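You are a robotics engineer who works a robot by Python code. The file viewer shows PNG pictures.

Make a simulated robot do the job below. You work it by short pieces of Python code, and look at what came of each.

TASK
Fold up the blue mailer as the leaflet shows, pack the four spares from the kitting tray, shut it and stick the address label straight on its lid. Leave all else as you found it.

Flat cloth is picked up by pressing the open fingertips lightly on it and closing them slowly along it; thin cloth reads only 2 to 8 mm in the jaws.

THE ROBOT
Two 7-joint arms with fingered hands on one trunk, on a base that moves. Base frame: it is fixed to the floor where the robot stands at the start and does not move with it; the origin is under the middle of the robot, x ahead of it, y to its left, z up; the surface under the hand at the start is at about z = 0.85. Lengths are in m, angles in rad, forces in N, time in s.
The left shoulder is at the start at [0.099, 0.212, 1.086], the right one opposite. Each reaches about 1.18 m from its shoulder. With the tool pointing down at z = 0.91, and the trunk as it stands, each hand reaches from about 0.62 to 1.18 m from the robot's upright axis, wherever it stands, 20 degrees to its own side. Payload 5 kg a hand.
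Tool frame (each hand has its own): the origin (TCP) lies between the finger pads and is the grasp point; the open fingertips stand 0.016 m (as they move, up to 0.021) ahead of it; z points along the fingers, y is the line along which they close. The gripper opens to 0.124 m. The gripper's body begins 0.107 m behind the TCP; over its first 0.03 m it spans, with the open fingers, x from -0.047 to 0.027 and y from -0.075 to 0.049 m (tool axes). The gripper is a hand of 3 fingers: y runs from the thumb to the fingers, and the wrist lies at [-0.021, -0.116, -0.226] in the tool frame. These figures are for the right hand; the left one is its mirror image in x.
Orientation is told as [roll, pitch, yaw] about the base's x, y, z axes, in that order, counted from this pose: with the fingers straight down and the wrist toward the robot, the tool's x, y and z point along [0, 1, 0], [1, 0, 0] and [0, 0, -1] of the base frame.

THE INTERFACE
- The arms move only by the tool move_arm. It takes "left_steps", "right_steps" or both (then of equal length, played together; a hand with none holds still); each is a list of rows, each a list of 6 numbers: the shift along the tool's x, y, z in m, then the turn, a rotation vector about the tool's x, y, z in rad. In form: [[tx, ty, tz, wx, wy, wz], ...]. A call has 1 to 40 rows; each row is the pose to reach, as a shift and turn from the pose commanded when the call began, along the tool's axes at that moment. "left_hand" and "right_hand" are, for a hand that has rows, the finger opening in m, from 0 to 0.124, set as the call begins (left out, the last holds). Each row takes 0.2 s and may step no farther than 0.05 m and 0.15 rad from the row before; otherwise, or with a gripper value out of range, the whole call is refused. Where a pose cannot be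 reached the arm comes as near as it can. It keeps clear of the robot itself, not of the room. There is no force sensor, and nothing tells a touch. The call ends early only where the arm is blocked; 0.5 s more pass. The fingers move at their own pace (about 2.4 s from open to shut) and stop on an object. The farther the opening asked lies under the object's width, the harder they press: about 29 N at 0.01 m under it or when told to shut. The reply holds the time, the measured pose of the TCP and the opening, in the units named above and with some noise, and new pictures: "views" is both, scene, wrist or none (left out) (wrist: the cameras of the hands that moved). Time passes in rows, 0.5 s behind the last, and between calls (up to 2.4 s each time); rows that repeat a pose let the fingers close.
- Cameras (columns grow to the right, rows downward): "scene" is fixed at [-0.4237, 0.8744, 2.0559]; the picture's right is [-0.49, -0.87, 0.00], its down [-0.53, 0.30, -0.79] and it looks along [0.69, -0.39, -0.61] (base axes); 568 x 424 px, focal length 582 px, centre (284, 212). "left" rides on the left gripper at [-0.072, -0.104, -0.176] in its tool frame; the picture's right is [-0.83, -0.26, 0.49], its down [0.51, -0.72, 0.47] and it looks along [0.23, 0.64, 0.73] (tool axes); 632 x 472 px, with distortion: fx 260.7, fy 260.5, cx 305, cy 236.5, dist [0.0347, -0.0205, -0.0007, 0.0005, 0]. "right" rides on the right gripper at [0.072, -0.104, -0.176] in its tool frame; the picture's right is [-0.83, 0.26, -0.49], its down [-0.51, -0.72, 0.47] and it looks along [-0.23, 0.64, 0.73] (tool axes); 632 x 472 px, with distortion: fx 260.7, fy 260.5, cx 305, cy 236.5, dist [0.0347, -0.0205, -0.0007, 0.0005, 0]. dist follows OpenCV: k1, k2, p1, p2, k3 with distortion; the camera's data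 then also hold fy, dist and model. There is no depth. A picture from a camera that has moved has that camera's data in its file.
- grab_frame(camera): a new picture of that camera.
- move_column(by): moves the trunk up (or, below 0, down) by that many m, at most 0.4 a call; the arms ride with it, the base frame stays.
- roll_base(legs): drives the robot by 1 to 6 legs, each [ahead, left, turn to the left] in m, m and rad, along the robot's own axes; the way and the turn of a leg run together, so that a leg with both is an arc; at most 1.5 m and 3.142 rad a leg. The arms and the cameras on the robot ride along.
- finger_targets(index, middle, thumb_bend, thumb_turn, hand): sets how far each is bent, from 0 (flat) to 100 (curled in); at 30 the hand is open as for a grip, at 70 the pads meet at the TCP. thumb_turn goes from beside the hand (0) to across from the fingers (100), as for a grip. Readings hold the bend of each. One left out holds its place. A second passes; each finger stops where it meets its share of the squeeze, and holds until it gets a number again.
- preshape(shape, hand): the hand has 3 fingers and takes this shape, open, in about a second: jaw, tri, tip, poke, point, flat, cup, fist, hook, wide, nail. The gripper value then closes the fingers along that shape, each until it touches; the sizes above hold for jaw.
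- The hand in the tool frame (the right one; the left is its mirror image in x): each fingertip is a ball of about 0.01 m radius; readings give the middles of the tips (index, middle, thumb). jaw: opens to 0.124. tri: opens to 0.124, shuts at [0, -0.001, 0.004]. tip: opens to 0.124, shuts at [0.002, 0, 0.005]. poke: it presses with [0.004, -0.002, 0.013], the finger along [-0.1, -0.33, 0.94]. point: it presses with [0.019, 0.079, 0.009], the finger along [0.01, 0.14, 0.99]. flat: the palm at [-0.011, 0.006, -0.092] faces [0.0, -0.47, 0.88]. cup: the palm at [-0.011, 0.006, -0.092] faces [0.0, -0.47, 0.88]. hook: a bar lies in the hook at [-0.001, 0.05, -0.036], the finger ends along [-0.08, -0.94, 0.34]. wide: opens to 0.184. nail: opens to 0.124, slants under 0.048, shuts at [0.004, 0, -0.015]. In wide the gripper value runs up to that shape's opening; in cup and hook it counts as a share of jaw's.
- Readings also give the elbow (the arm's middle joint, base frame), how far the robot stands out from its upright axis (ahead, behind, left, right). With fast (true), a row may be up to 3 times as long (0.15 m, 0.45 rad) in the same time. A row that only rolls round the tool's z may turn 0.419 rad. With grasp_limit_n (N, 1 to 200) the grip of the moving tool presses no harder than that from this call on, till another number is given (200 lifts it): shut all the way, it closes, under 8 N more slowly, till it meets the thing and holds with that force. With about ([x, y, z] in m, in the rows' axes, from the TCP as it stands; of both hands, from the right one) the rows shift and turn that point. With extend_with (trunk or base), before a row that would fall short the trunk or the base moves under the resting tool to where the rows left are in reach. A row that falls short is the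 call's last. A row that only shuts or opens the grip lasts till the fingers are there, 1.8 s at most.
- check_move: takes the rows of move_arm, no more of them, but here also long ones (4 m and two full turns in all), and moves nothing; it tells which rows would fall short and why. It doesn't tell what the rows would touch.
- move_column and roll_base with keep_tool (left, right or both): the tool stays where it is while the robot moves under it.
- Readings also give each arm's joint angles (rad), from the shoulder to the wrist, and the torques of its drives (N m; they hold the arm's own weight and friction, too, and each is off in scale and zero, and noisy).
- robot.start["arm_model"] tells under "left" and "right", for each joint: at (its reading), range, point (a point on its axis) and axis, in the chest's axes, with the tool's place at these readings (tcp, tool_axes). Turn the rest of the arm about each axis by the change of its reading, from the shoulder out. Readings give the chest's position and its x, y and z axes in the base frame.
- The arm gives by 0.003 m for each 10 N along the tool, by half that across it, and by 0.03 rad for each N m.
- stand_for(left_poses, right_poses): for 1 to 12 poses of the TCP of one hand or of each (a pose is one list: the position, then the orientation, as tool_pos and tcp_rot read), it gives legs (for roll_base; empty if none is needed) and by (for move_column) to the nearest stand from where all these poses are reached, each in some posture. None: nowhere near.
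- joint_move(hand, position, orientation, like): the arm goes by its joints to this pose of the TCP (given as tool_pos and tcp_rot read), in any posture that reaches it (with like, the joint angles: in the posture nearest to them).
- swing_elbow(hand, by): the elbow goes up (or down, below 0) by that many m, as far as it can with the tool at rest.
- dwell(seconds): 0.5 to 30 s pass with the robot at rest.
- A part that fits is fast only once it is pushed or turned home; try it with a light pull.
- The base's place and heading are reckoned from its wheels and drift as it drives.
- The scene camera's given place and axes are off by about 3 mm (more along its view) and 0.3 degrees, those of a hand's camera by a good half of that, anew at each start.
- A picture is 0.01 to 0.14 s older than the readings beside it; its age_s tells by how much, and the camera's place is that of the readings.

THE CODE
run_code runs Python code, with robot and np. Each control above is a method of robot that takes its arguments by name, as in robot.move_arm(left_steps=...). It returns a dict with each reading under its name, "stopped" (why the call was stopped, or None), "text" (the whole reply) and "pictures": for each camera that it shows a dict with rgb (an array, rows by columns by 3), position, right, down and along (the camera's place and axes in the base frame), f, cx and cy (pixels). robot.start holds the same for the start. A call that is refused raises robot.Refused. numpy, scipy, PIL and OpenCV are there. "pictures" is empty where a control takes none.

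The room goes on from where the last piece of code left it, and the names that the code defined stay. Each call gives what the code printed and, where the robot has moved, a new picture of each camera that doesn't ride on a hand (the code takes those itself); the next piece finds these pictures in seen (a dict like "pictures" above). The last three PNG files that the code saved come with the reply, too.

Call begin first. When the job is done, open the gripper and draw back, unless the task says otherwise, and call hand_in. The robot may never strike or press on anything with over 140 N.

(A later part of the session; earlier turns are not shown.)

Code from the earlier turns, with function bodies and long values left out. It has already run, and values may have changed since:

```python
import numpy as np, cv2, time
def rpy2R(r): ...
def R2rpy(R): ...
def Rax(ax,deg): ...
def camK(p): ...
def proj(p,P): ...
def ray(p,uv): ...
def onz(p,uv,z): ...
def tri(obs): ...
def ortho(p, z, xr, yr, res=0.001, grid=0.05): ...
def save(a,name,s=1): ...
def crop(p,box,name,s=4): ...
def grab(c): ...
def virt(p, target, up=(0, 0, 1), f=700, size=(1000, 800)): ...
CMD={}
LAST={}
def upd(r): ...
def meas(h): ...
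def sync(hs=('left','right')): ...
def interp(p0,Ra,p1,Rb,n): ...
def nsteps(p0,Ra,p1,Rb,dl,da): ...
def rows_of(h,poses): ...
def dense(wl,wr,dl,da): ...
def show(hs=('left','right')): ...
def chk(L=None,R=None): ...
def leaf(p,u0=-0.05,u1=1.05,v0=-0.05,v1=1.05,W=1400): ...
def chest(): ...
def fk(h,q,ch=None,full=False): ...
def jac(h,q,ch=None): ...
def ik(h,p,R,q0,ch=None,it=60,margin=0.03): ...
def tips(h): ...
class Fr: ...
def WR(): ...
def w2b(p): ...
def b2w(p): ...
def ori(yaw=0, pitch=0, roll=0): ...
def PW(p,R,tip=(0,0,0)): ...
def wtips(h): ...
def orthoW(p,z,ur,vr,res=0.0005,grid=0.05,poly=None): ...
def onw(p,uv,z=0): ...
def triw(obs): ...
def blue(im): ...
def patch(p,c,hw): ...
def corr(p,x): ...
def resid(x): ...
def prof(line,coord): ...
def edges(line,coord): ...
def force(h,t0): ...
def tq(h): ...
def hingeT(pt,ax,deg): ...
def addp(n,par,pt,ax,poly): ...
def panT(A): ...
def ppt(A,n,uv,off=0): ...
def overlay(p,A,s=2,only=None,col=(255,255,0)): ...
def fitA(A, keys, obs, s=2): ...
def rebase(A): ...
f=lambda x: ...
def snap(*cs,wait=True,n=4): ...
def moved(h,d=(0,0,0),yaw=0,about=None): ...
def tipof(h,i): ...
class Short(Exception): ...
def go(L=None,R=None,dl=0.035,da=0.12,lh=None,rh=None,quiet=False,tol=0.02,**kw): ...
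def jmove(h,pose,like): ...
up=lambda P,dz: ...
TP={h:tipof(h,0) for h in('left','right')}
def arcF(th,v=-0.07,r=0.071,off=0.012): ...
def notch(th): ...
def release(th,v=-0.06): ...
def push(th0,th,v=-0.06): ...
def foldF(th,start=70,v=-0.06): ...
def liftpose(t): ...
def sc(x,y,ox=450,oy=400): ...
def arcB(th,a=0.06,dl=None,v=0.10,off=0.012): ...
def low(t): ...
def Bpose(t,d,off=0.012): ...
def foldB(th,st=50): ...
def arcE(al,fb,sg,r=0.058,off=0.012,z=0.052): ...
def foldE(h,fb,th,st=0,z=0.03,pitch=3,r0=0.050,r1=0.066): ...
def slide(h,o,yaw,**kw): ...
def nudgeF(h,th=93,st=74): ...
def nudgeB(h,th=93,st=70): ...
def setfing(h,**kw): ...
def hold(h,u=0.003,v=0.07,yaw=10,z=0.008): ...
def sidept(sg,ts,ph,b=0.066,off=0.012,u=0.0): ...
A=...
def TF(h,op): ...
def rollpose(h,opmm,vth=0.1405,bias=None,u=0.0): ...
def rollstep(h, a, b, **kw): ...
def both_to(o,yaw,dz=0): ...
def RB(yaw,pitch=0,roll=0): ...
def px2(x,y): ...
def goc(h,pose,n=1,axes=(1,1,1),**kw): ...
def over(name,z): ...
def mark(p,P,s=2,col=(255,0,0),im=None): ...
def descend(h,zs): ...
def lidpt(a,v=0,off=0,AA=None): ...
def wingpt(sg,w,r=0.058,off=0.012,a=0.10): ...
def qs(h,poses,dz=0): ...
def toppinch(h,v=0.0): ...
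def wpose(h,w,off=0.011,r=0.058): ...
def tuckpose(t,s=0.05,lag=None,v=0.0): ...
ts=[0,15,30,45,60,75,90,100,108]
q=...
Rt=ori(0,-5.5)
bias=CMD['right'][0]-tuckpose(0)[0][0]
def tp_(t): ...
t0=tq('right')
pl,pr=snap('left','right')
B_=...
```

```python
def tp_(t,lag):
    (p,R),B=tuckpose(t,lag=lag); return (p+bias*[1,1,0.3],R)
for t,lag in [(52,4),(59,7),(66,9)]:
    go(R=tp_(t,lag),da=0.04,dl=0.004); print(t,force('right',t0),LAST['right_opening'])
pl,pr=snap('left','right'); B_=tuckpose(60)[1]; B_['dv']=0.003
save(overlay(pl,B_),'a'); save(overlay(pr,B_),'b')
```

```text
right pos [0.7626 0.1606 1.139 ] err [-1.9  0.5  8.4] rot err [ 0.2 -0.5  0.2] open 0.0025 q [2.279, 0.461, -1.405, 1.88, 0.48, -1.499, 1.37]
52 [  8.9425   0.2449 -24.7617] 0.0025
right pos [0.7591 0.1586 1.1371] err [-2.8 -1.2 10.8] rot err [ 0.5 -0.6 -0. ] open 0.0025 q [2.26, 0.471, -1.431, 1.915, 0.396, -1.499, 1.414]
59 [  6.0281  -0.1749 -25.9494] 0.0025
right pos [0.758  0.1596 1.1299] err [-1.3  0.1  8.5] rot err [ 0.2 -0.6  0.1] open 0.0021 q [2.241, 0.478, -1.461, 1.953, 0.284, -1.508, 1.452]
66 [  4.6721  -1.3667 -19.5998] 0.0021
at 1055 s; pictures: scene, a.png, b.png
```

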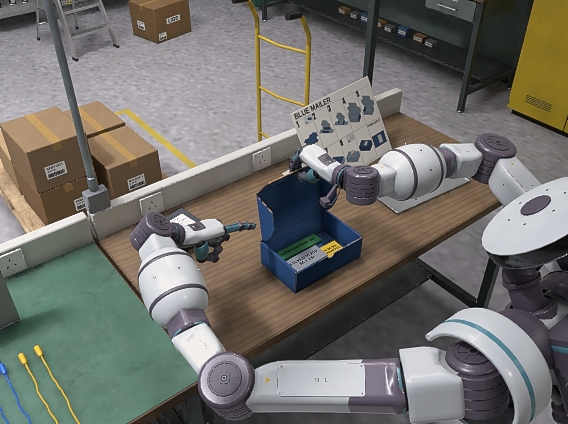

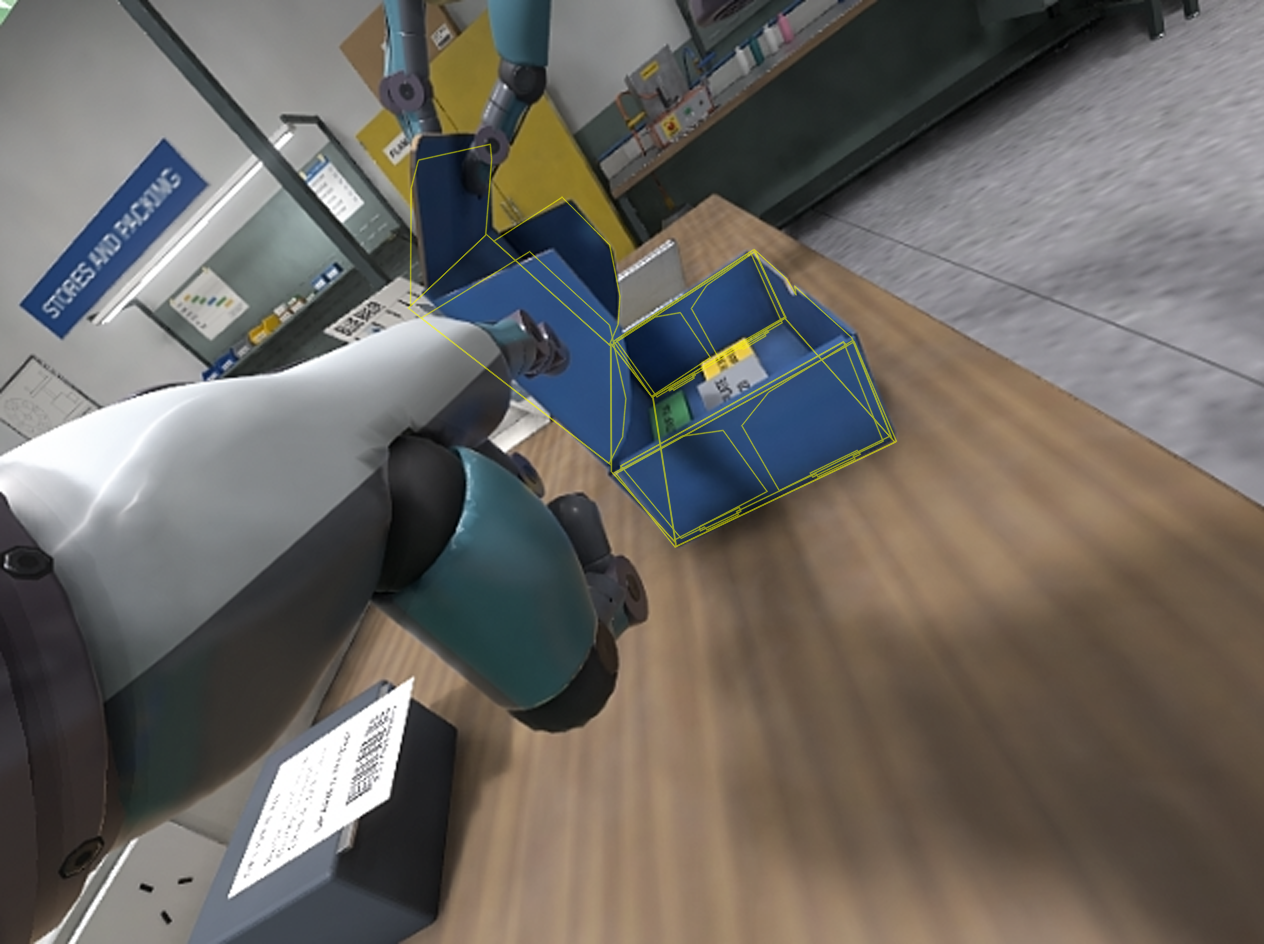

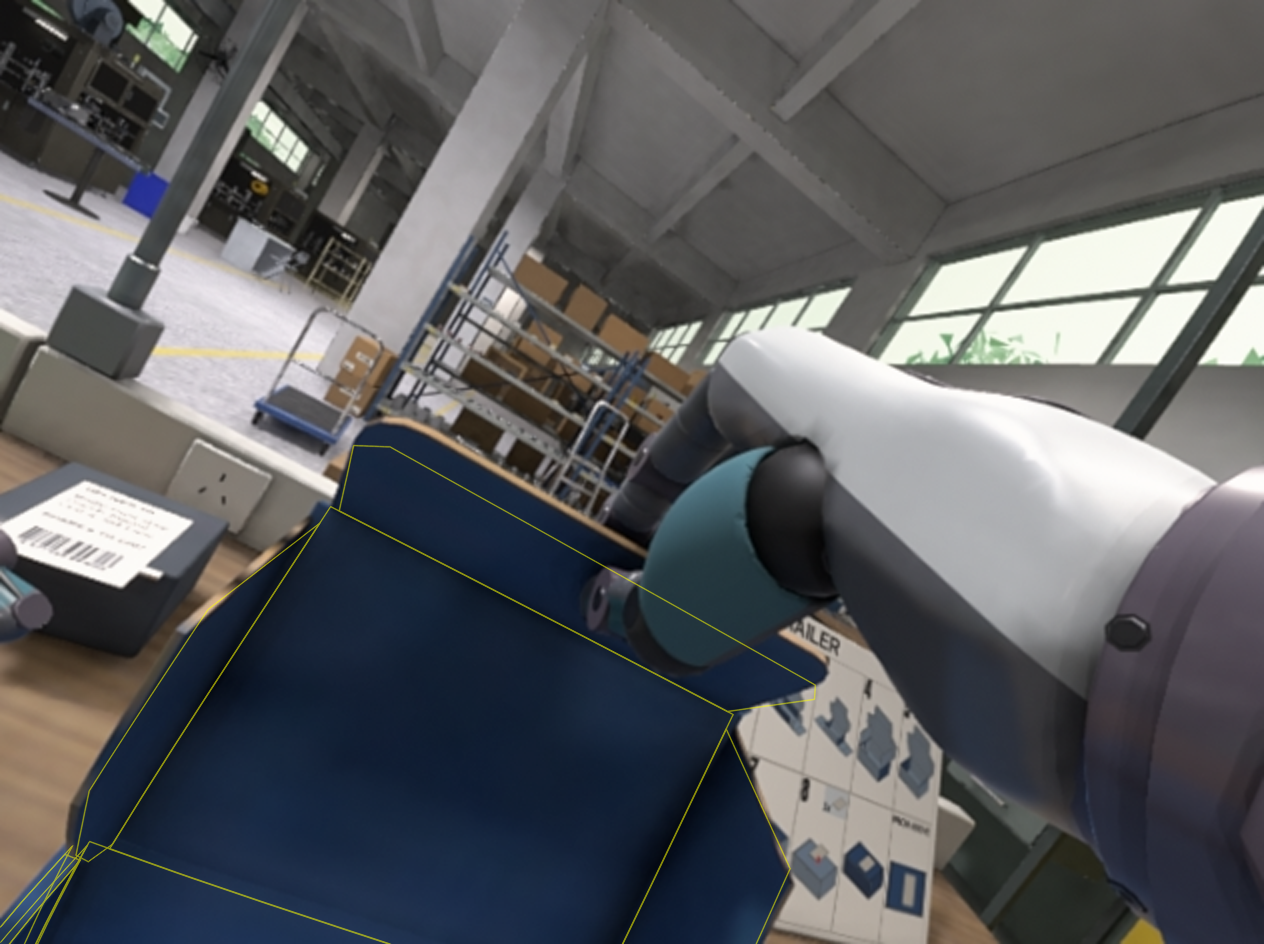

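```python
for t,lag in [(76,10),(86,11),(96,12),(104,13),(110,14)]:
    go(R=tp_(t,lag),da=0.05,dl=0.004,quiet=True); print(t,np.round((meas('right')[0]-CMD['right'][0])*1000,1),force('right',t0),LAST['right_opening'])
pl,pr=snap('left','right'); B_=tuckpose(104)[1]; B_['dv']=0.003
save(overlay(pl,B_),'a'); save(overlay(pr,B_),'b'); save(overlay(pl,B_)[100:550,300:800],'c',2)
```

```text
76 [ 0.1 -0.3  4.3] [  5.479    1.533  -17.2783] 0.002
86 [-1.1 -0.4  3.8] [ -0.4352   0.4025 -14.1998] 0.0019
96 [-1.3 -0.5  4. ] [  0.1258  -1.9615 -14.0353] 0.0018
104 [ 0.9 -0.9  3.4] [ -5.9455  -2.9907 -15.1962] 0.002
110 [-0.5  0.1  3.7] [ -7.1559  -3.573  -16.5634] 0.002
at 1061 s; pictures: scene, a.png, b.png, c.png
```

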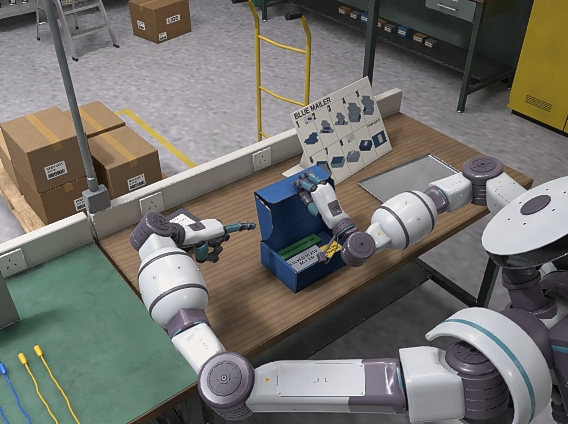

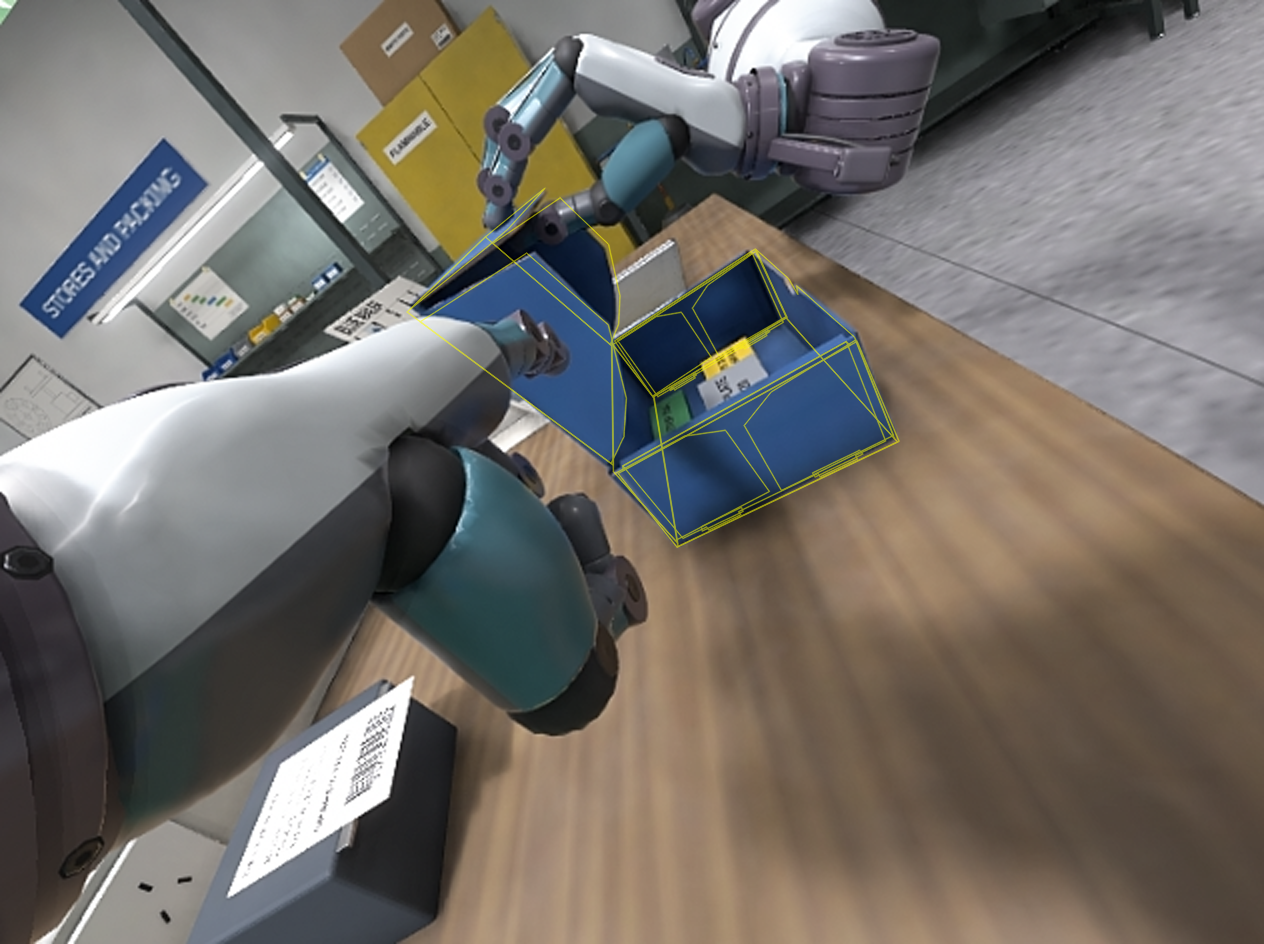

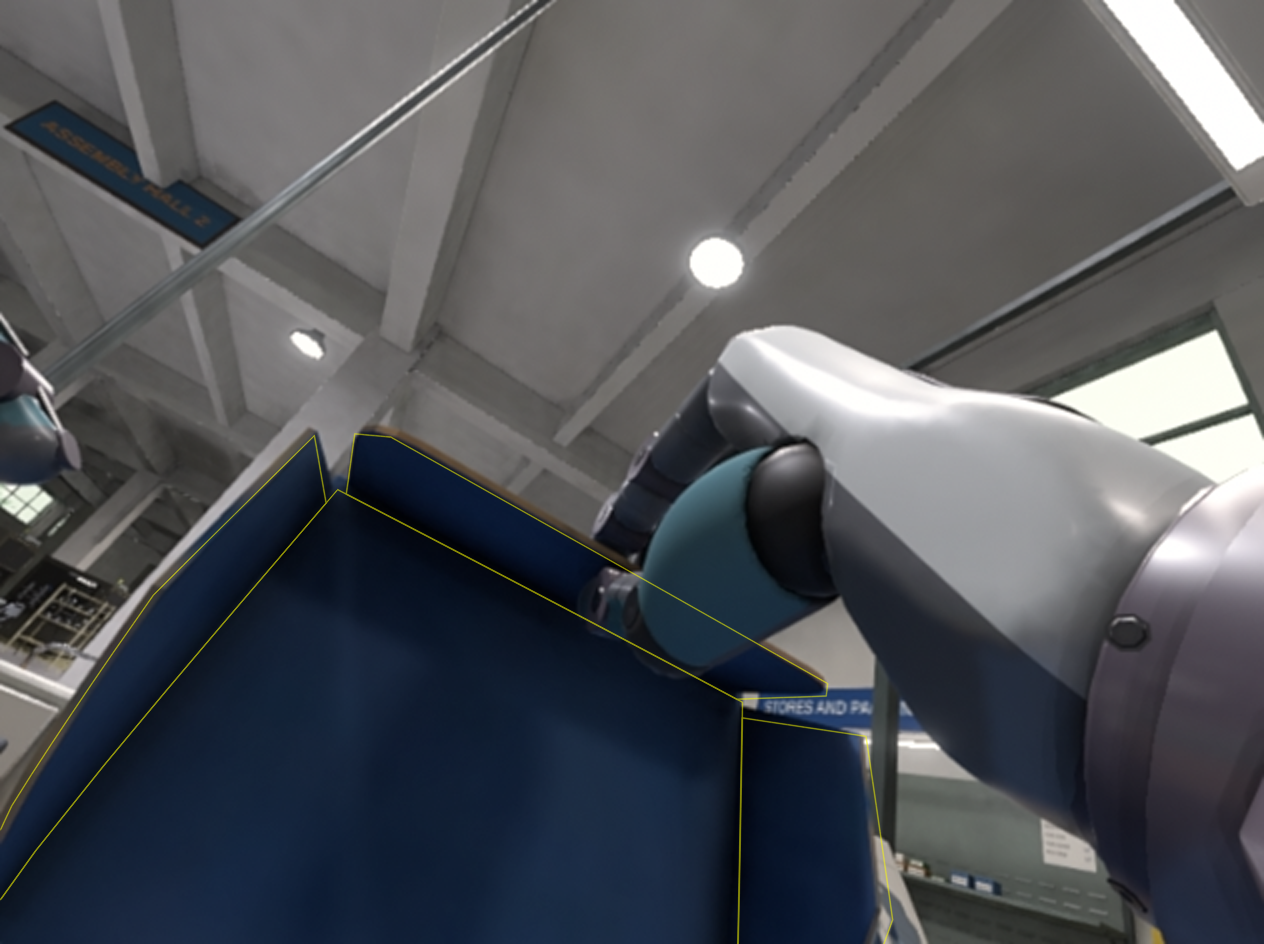

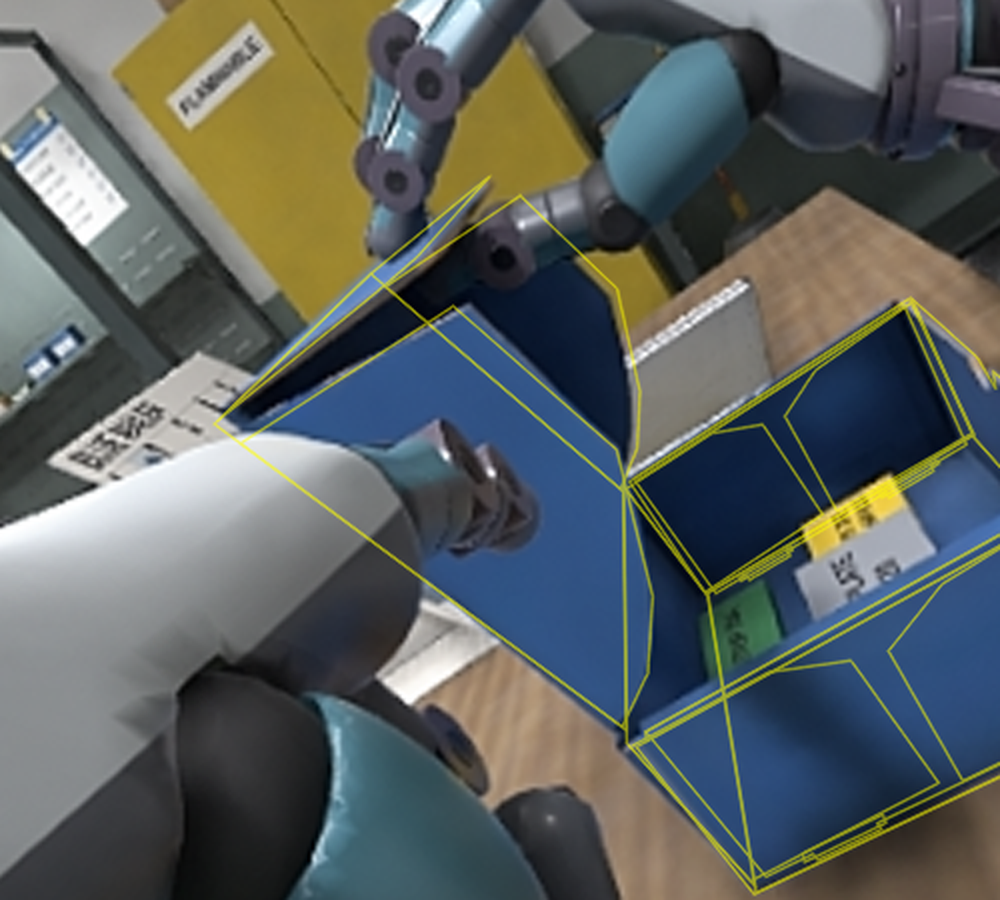

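```python
go(R=[tp_(t,lag) for t,lag in [(100,12),(90,10),(80,8),(74,6)]],da=0.06,dl=0.005)
go(R=[CMD['right']]*5,rh=0.06,quiet=True)
p,R=CMD['right']
go(R=(p-R[:,2]*0.07,R),dl=0.015,quiet=True)
go(R=PW((-0.06,-0.10,0.30),ori(15,30)),quiet=True)
pl,pr=snap('left','right'); B_=dict(A); B_.update(dv=0.003,tuck=70,lid=-4)
save(overlay(pl,B_),'a'); save(overlay(pr,B_),'b'); save(overlay(pl,B_)[100:550,300:800],'c',2)
```

```text
right pos [0.7569 0.1599 1.1141] err [ 0.6  0.8 -1. ] rot err [ 0.1 -0.  -0. ] open 0.001 q [2.199, 0.49, -1.538, 1.998, 0.035, -1.513, 1.541]
at 1070 s; pictures: scene, a.png, b.png, c.png
```

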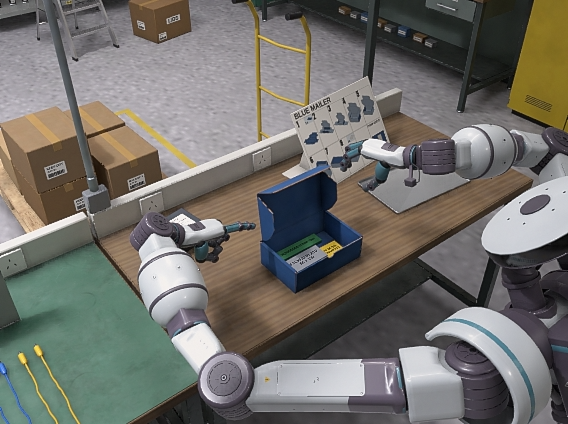

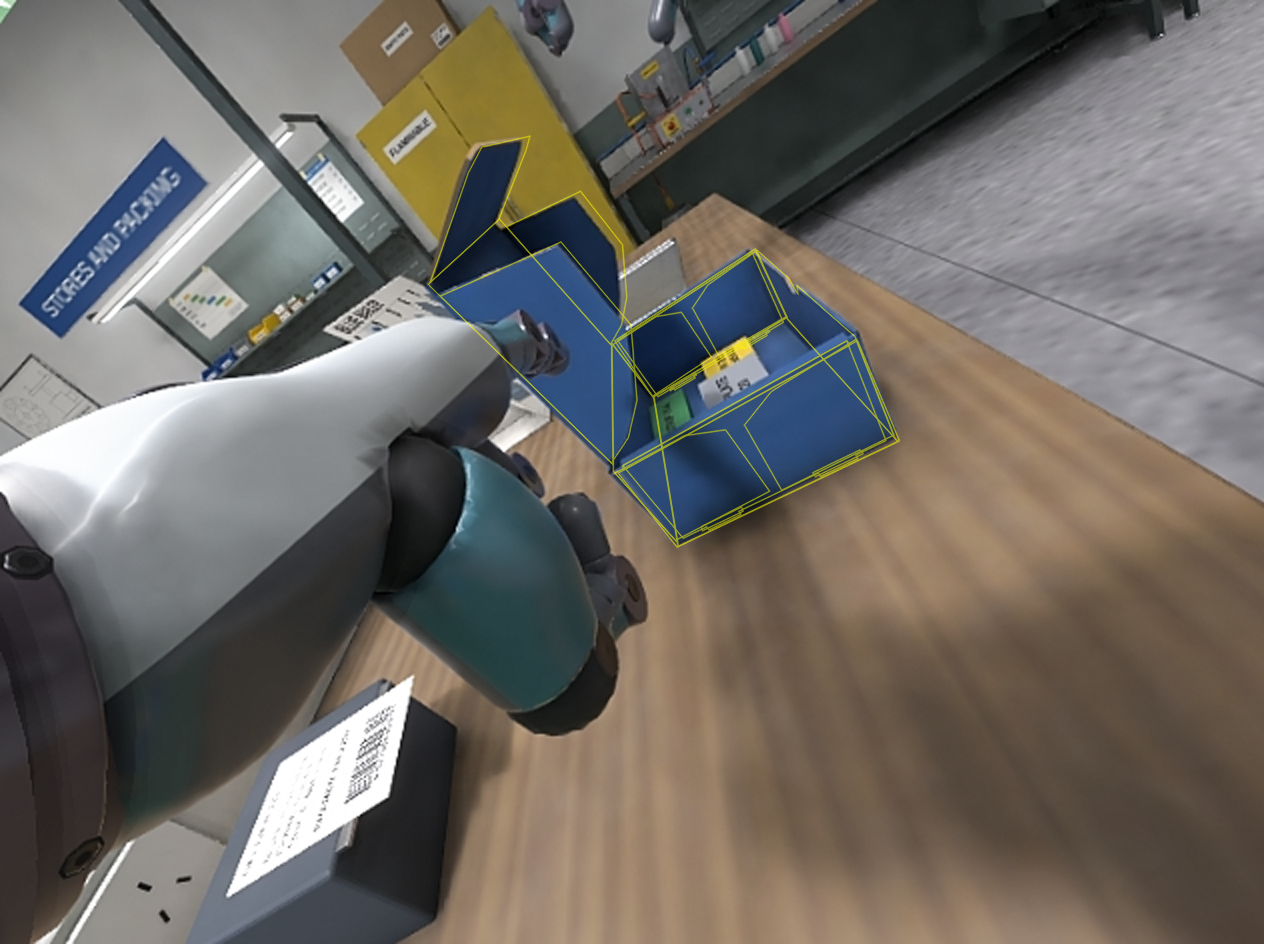

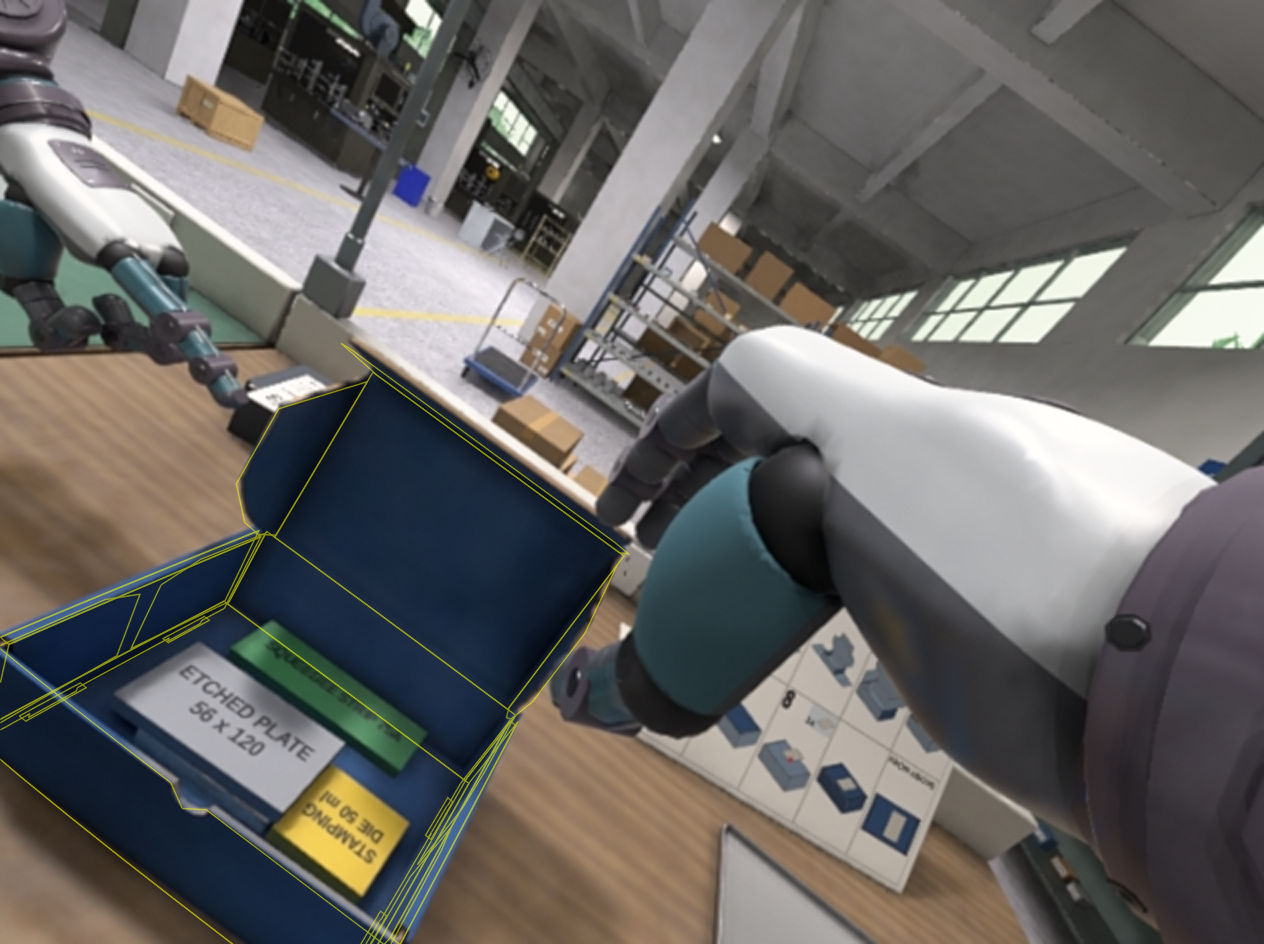

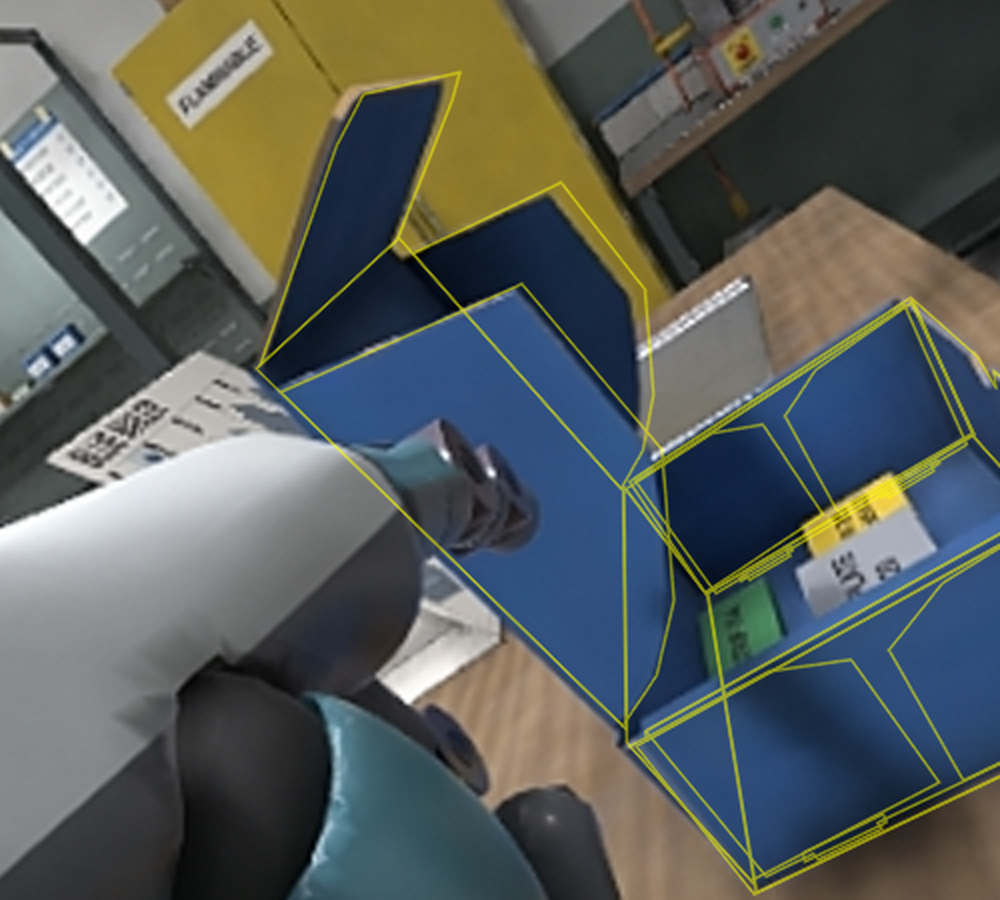

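```python
A.update(tuck=69,lid=-5,dv=0.002); rebase(A)
go(R=PW((-0.14,-0.17,0.22),ori(35,10)),quiet=True)
Rll=ori(-90,20)
def lidA(e,**kw):
    B=dict(A); B.update(kw); B['lid']=180-e-B['B']; return B
def lidtip(e,a,v=0.05,off=0.011,**kw): return ppt(lidA(e,**kw),'lid',(0.162+a,v),-off)
go(L=[PW(p,Rll,TP['left']) for p in [(0.10,0.19,0.21),(0.15,0.17,0.225),(0.145,0.05,0.226)]],dl=0.02)
seq=[(102,0.148),(95,0.146),(88,0.142),(81,0.137),(74,0.132),(67,0.127),(60,0.122)]
go(L=[PW(lidtip(e,a),Rll,TP['left']) for e,a in seq],dl=0.01)
print(wtips('left')[0],lidtip(60,0.122),LAST['left_bend'])
pl,pr=snap('left','right'); B_=lidA(60)
save(overlay(pl,B_),'a'); save(overlay(pr,B_),'b')
```

```text
W [0.6805 0.1501 0.85  ] 7.0
left pos [0.8197 0.3172 1.0124] err [-1.7 -1.2 -0.1] rot err [ 0.1  0.1 -0. ] open 0.1041 q [2.044, 0.534, -1.035, 0.787, 2.122, -1.573, -1.276]
left pos [0.7123 0.304  0.9785] err [ 1.3 -0.8 -1. ] rot err [-0.   0.3  0.5] open 0.1061 q [1.868, 0.805, -1.004, 1.332, 2.166, -1.386, -1.094]
[0.0317 0.0486 0.1938] [0.0338 0.05   0.193 ] [1.0, 93.0, 100.0, 97.0]
at 1079 s; pictures: scene, a.png, b.png
```

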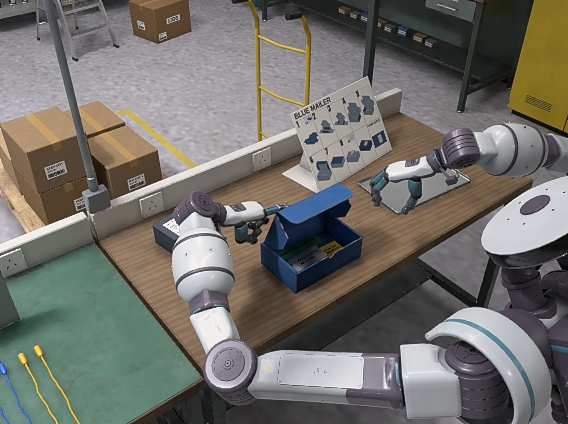

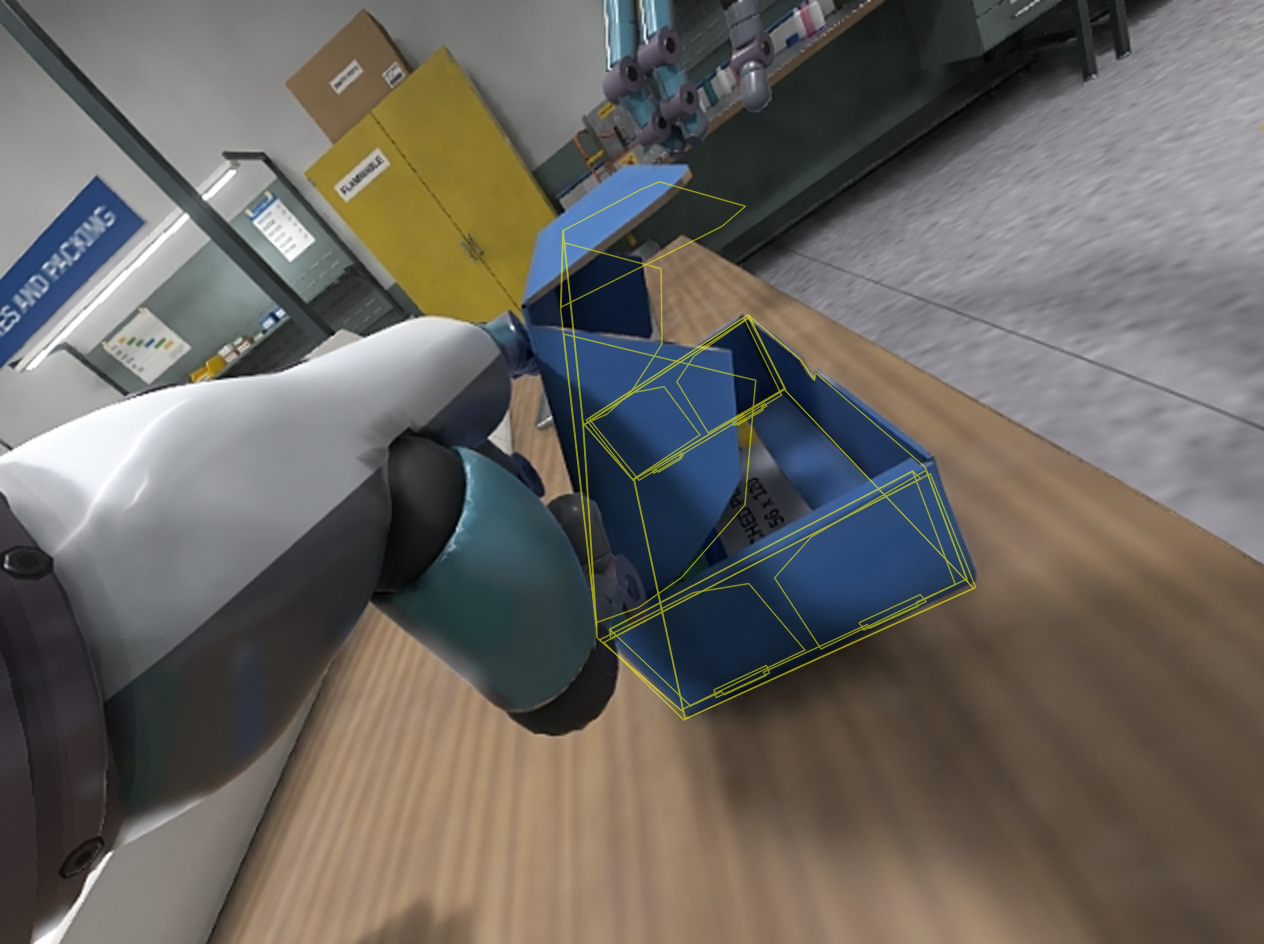

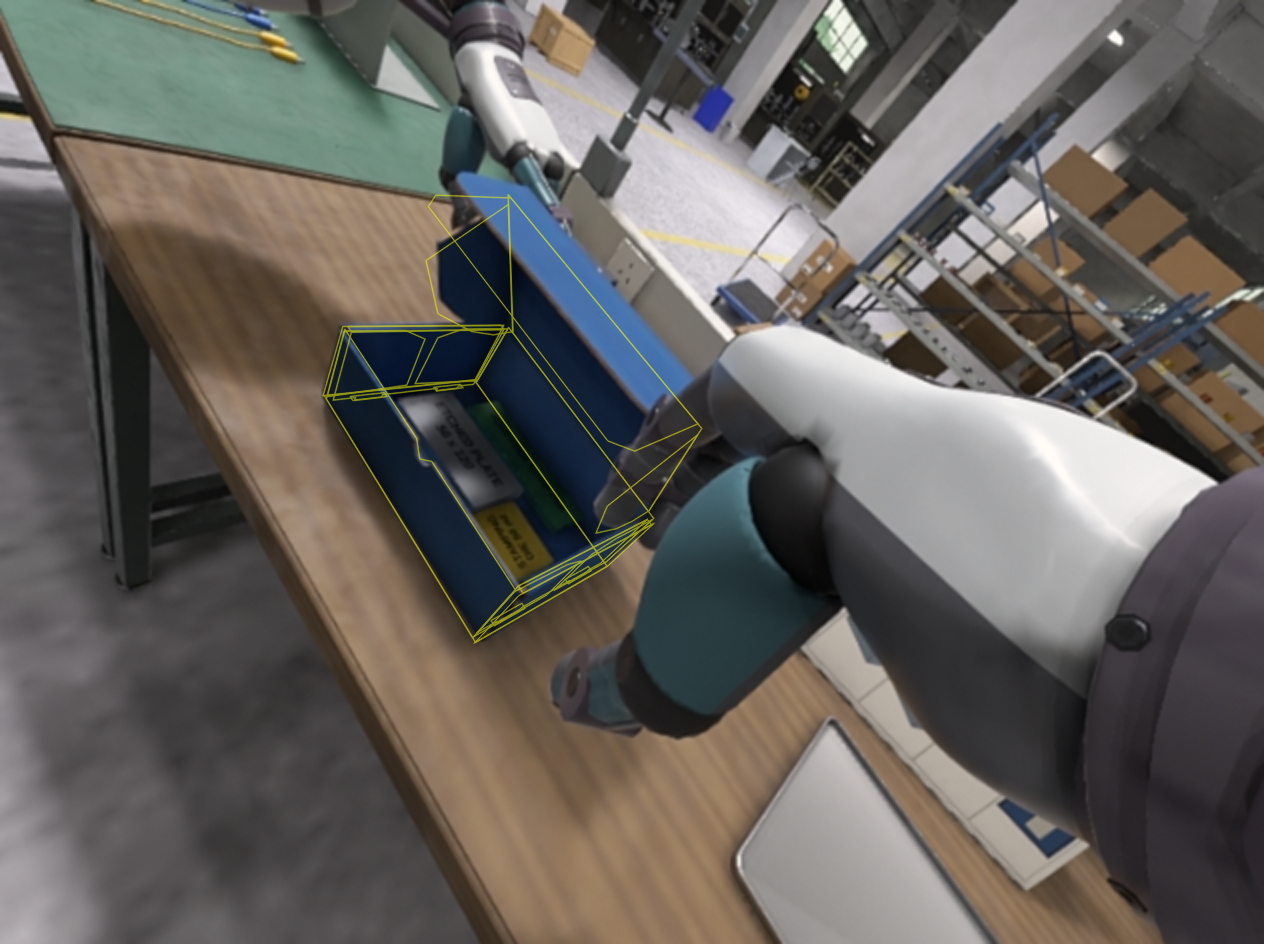

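```python
B_=fitA(lidA(66),['lid','tuck','B'],[(pl,'wL',(0.289,0.188),(731,351)),(pl,'lid',(0.3215,0.116),(526,303)),(pl,'wR',(0.289,-0.188),(644,258)),(pl,'tuck',(0.392,0.109),(690,170)),(pr,'wL',(0.289,0.188),(438,241)),(pr,'tuck',(0.392,0.109),(458,177))])
print('e',180-B_['B']-B_['lid'])
ps=snap('scene')
tp=tips('left')
im=overlay(pl,B_); mark(pl,tp,im=im); save(im[150:750,350:950],'a',1.7)
im=overlay(pr,B_); mark(pr,tp,im=im); save(im[0:400,350:750],'b',2.5)
im=overlay(ps,B_,s=6); mark(ps,tp,s=6,im=im); save(im[6*170:6*300,6*210:6*370],'c')
```

```text
{'lid': 20.9457, 'tuck': 66.303, 'B': 91.9572} res px [-0.1  1.1 -2.8  1.4  1.5 -2.4 -0.   0.9 -1.3  1.2 -4.7 -3.4]
e 67.0971
at 1080 s; pictures: scene, a.png, b.png, c.png
```

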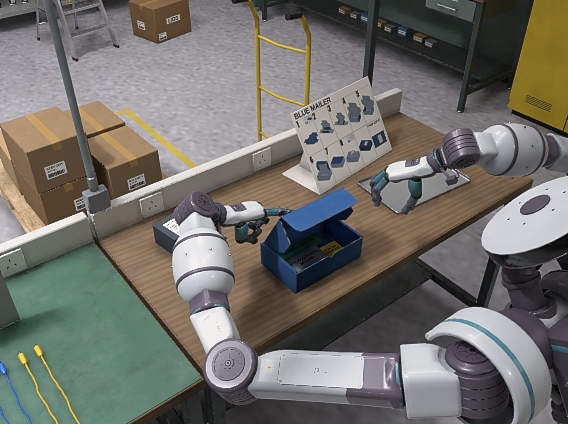

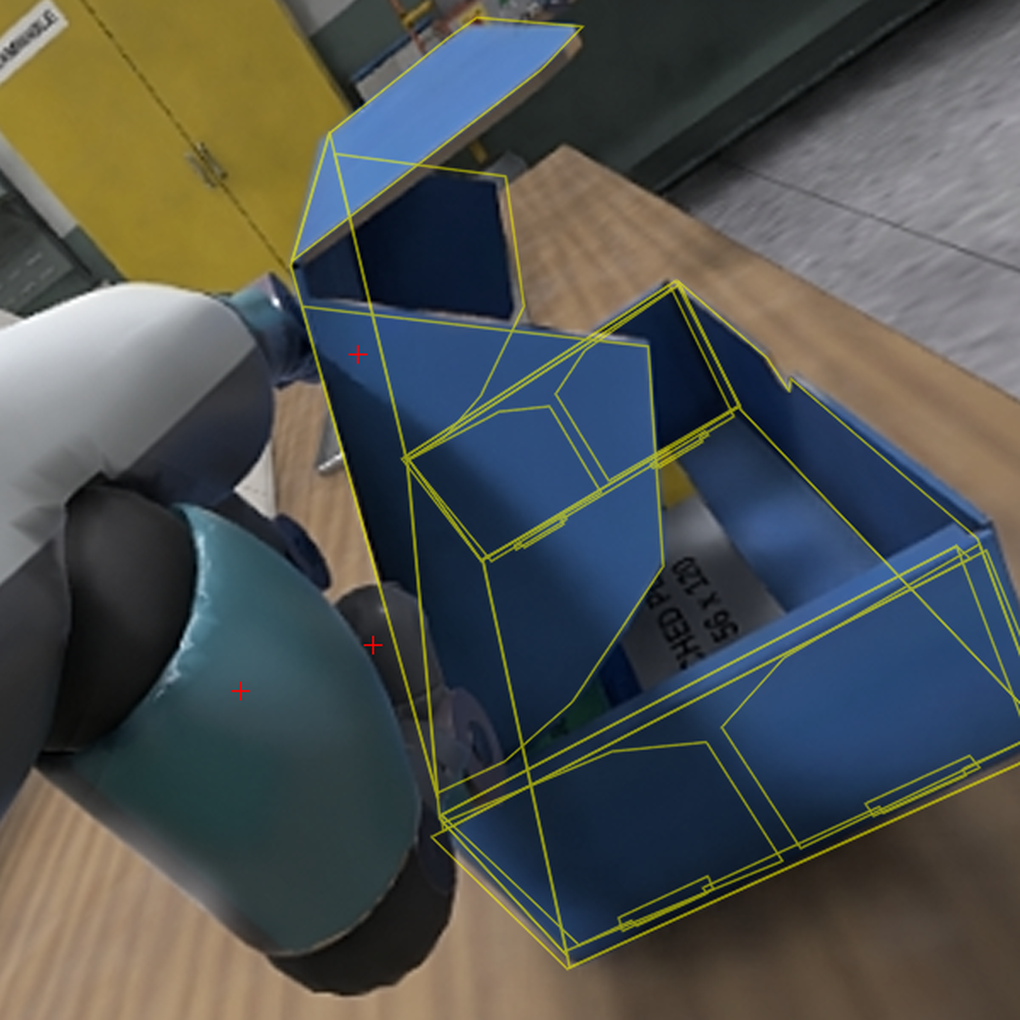

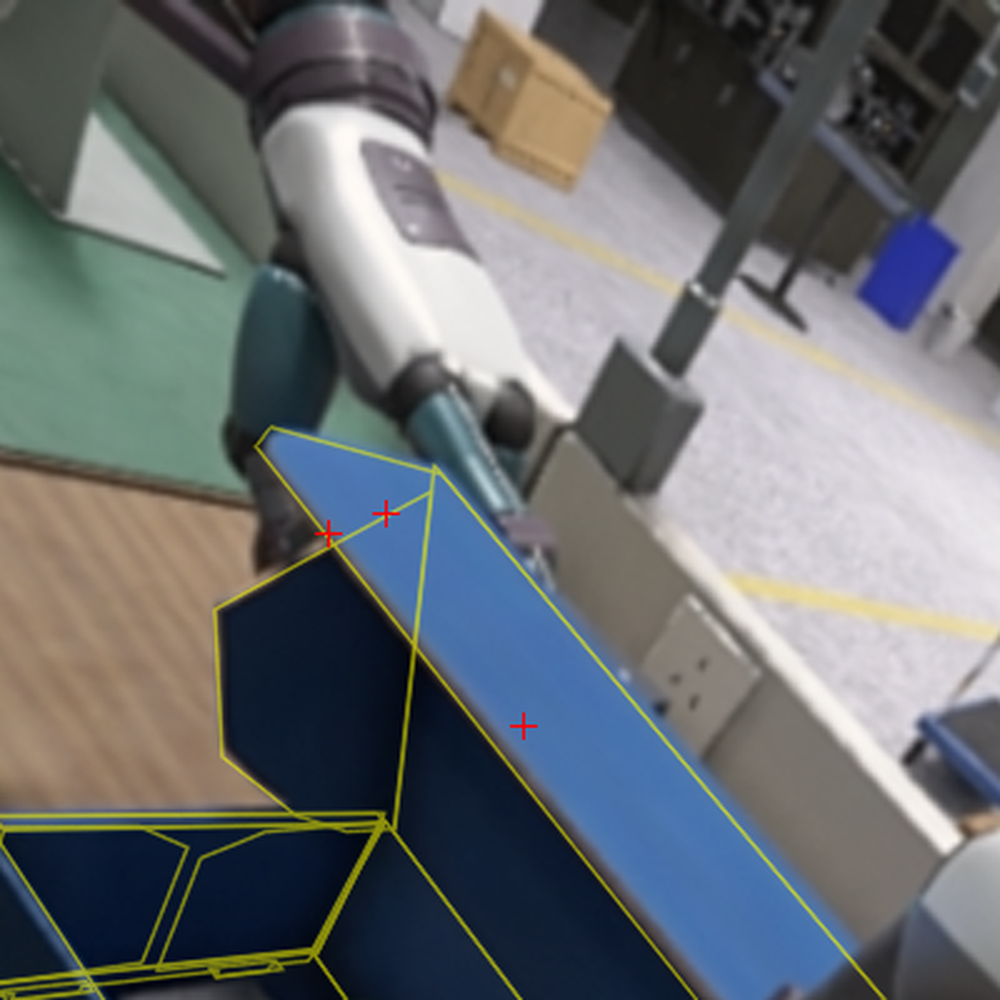

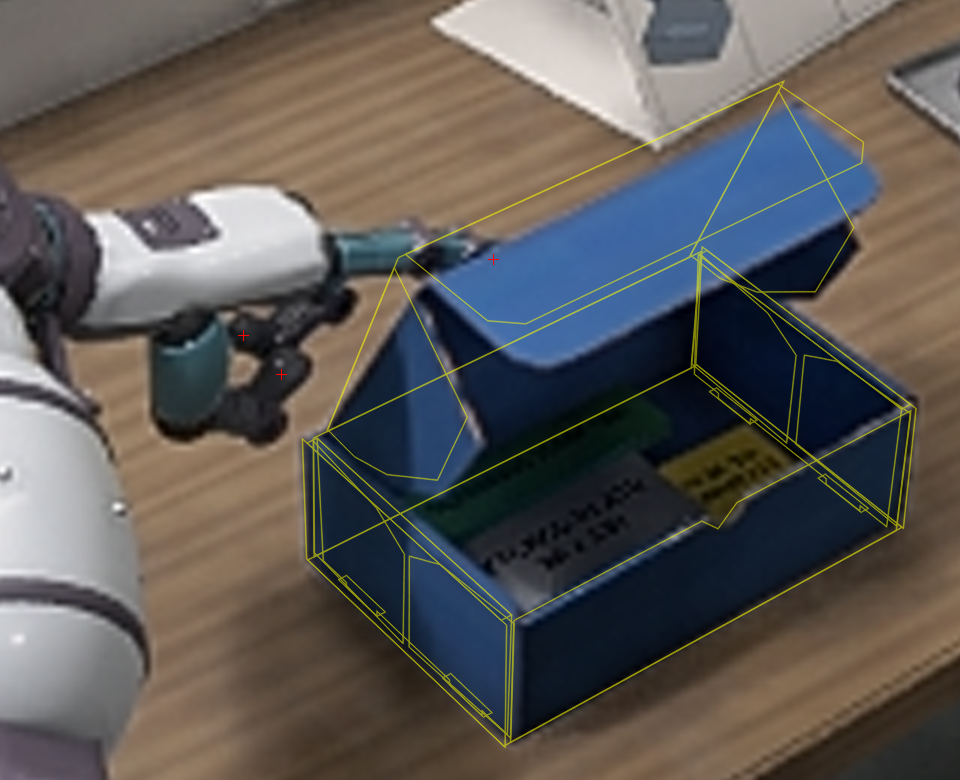

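```python
upd(robot.dwell(seconds=1.0))
pl,pr=snap('left','right'); B_=lidA(60,B=90,tuck=67)
print(wtips('left')[0],LAST['left_bend'],LAST['left_fingertips'])
save(overlay(pl,B_),'a'); save(overlay(pr,B_),'b')
```

```text
[0.0412 0.0486 0.1988] [0.0, 93.0, 100.0, 97.0] [[-0.0091, 0.1191, -0.0314], [0.0125, -0.004, -0.0566], [-0.0122, -0.0034, -0.0469]]
at 1081 s; pictures: scene, a.png, b.png
```

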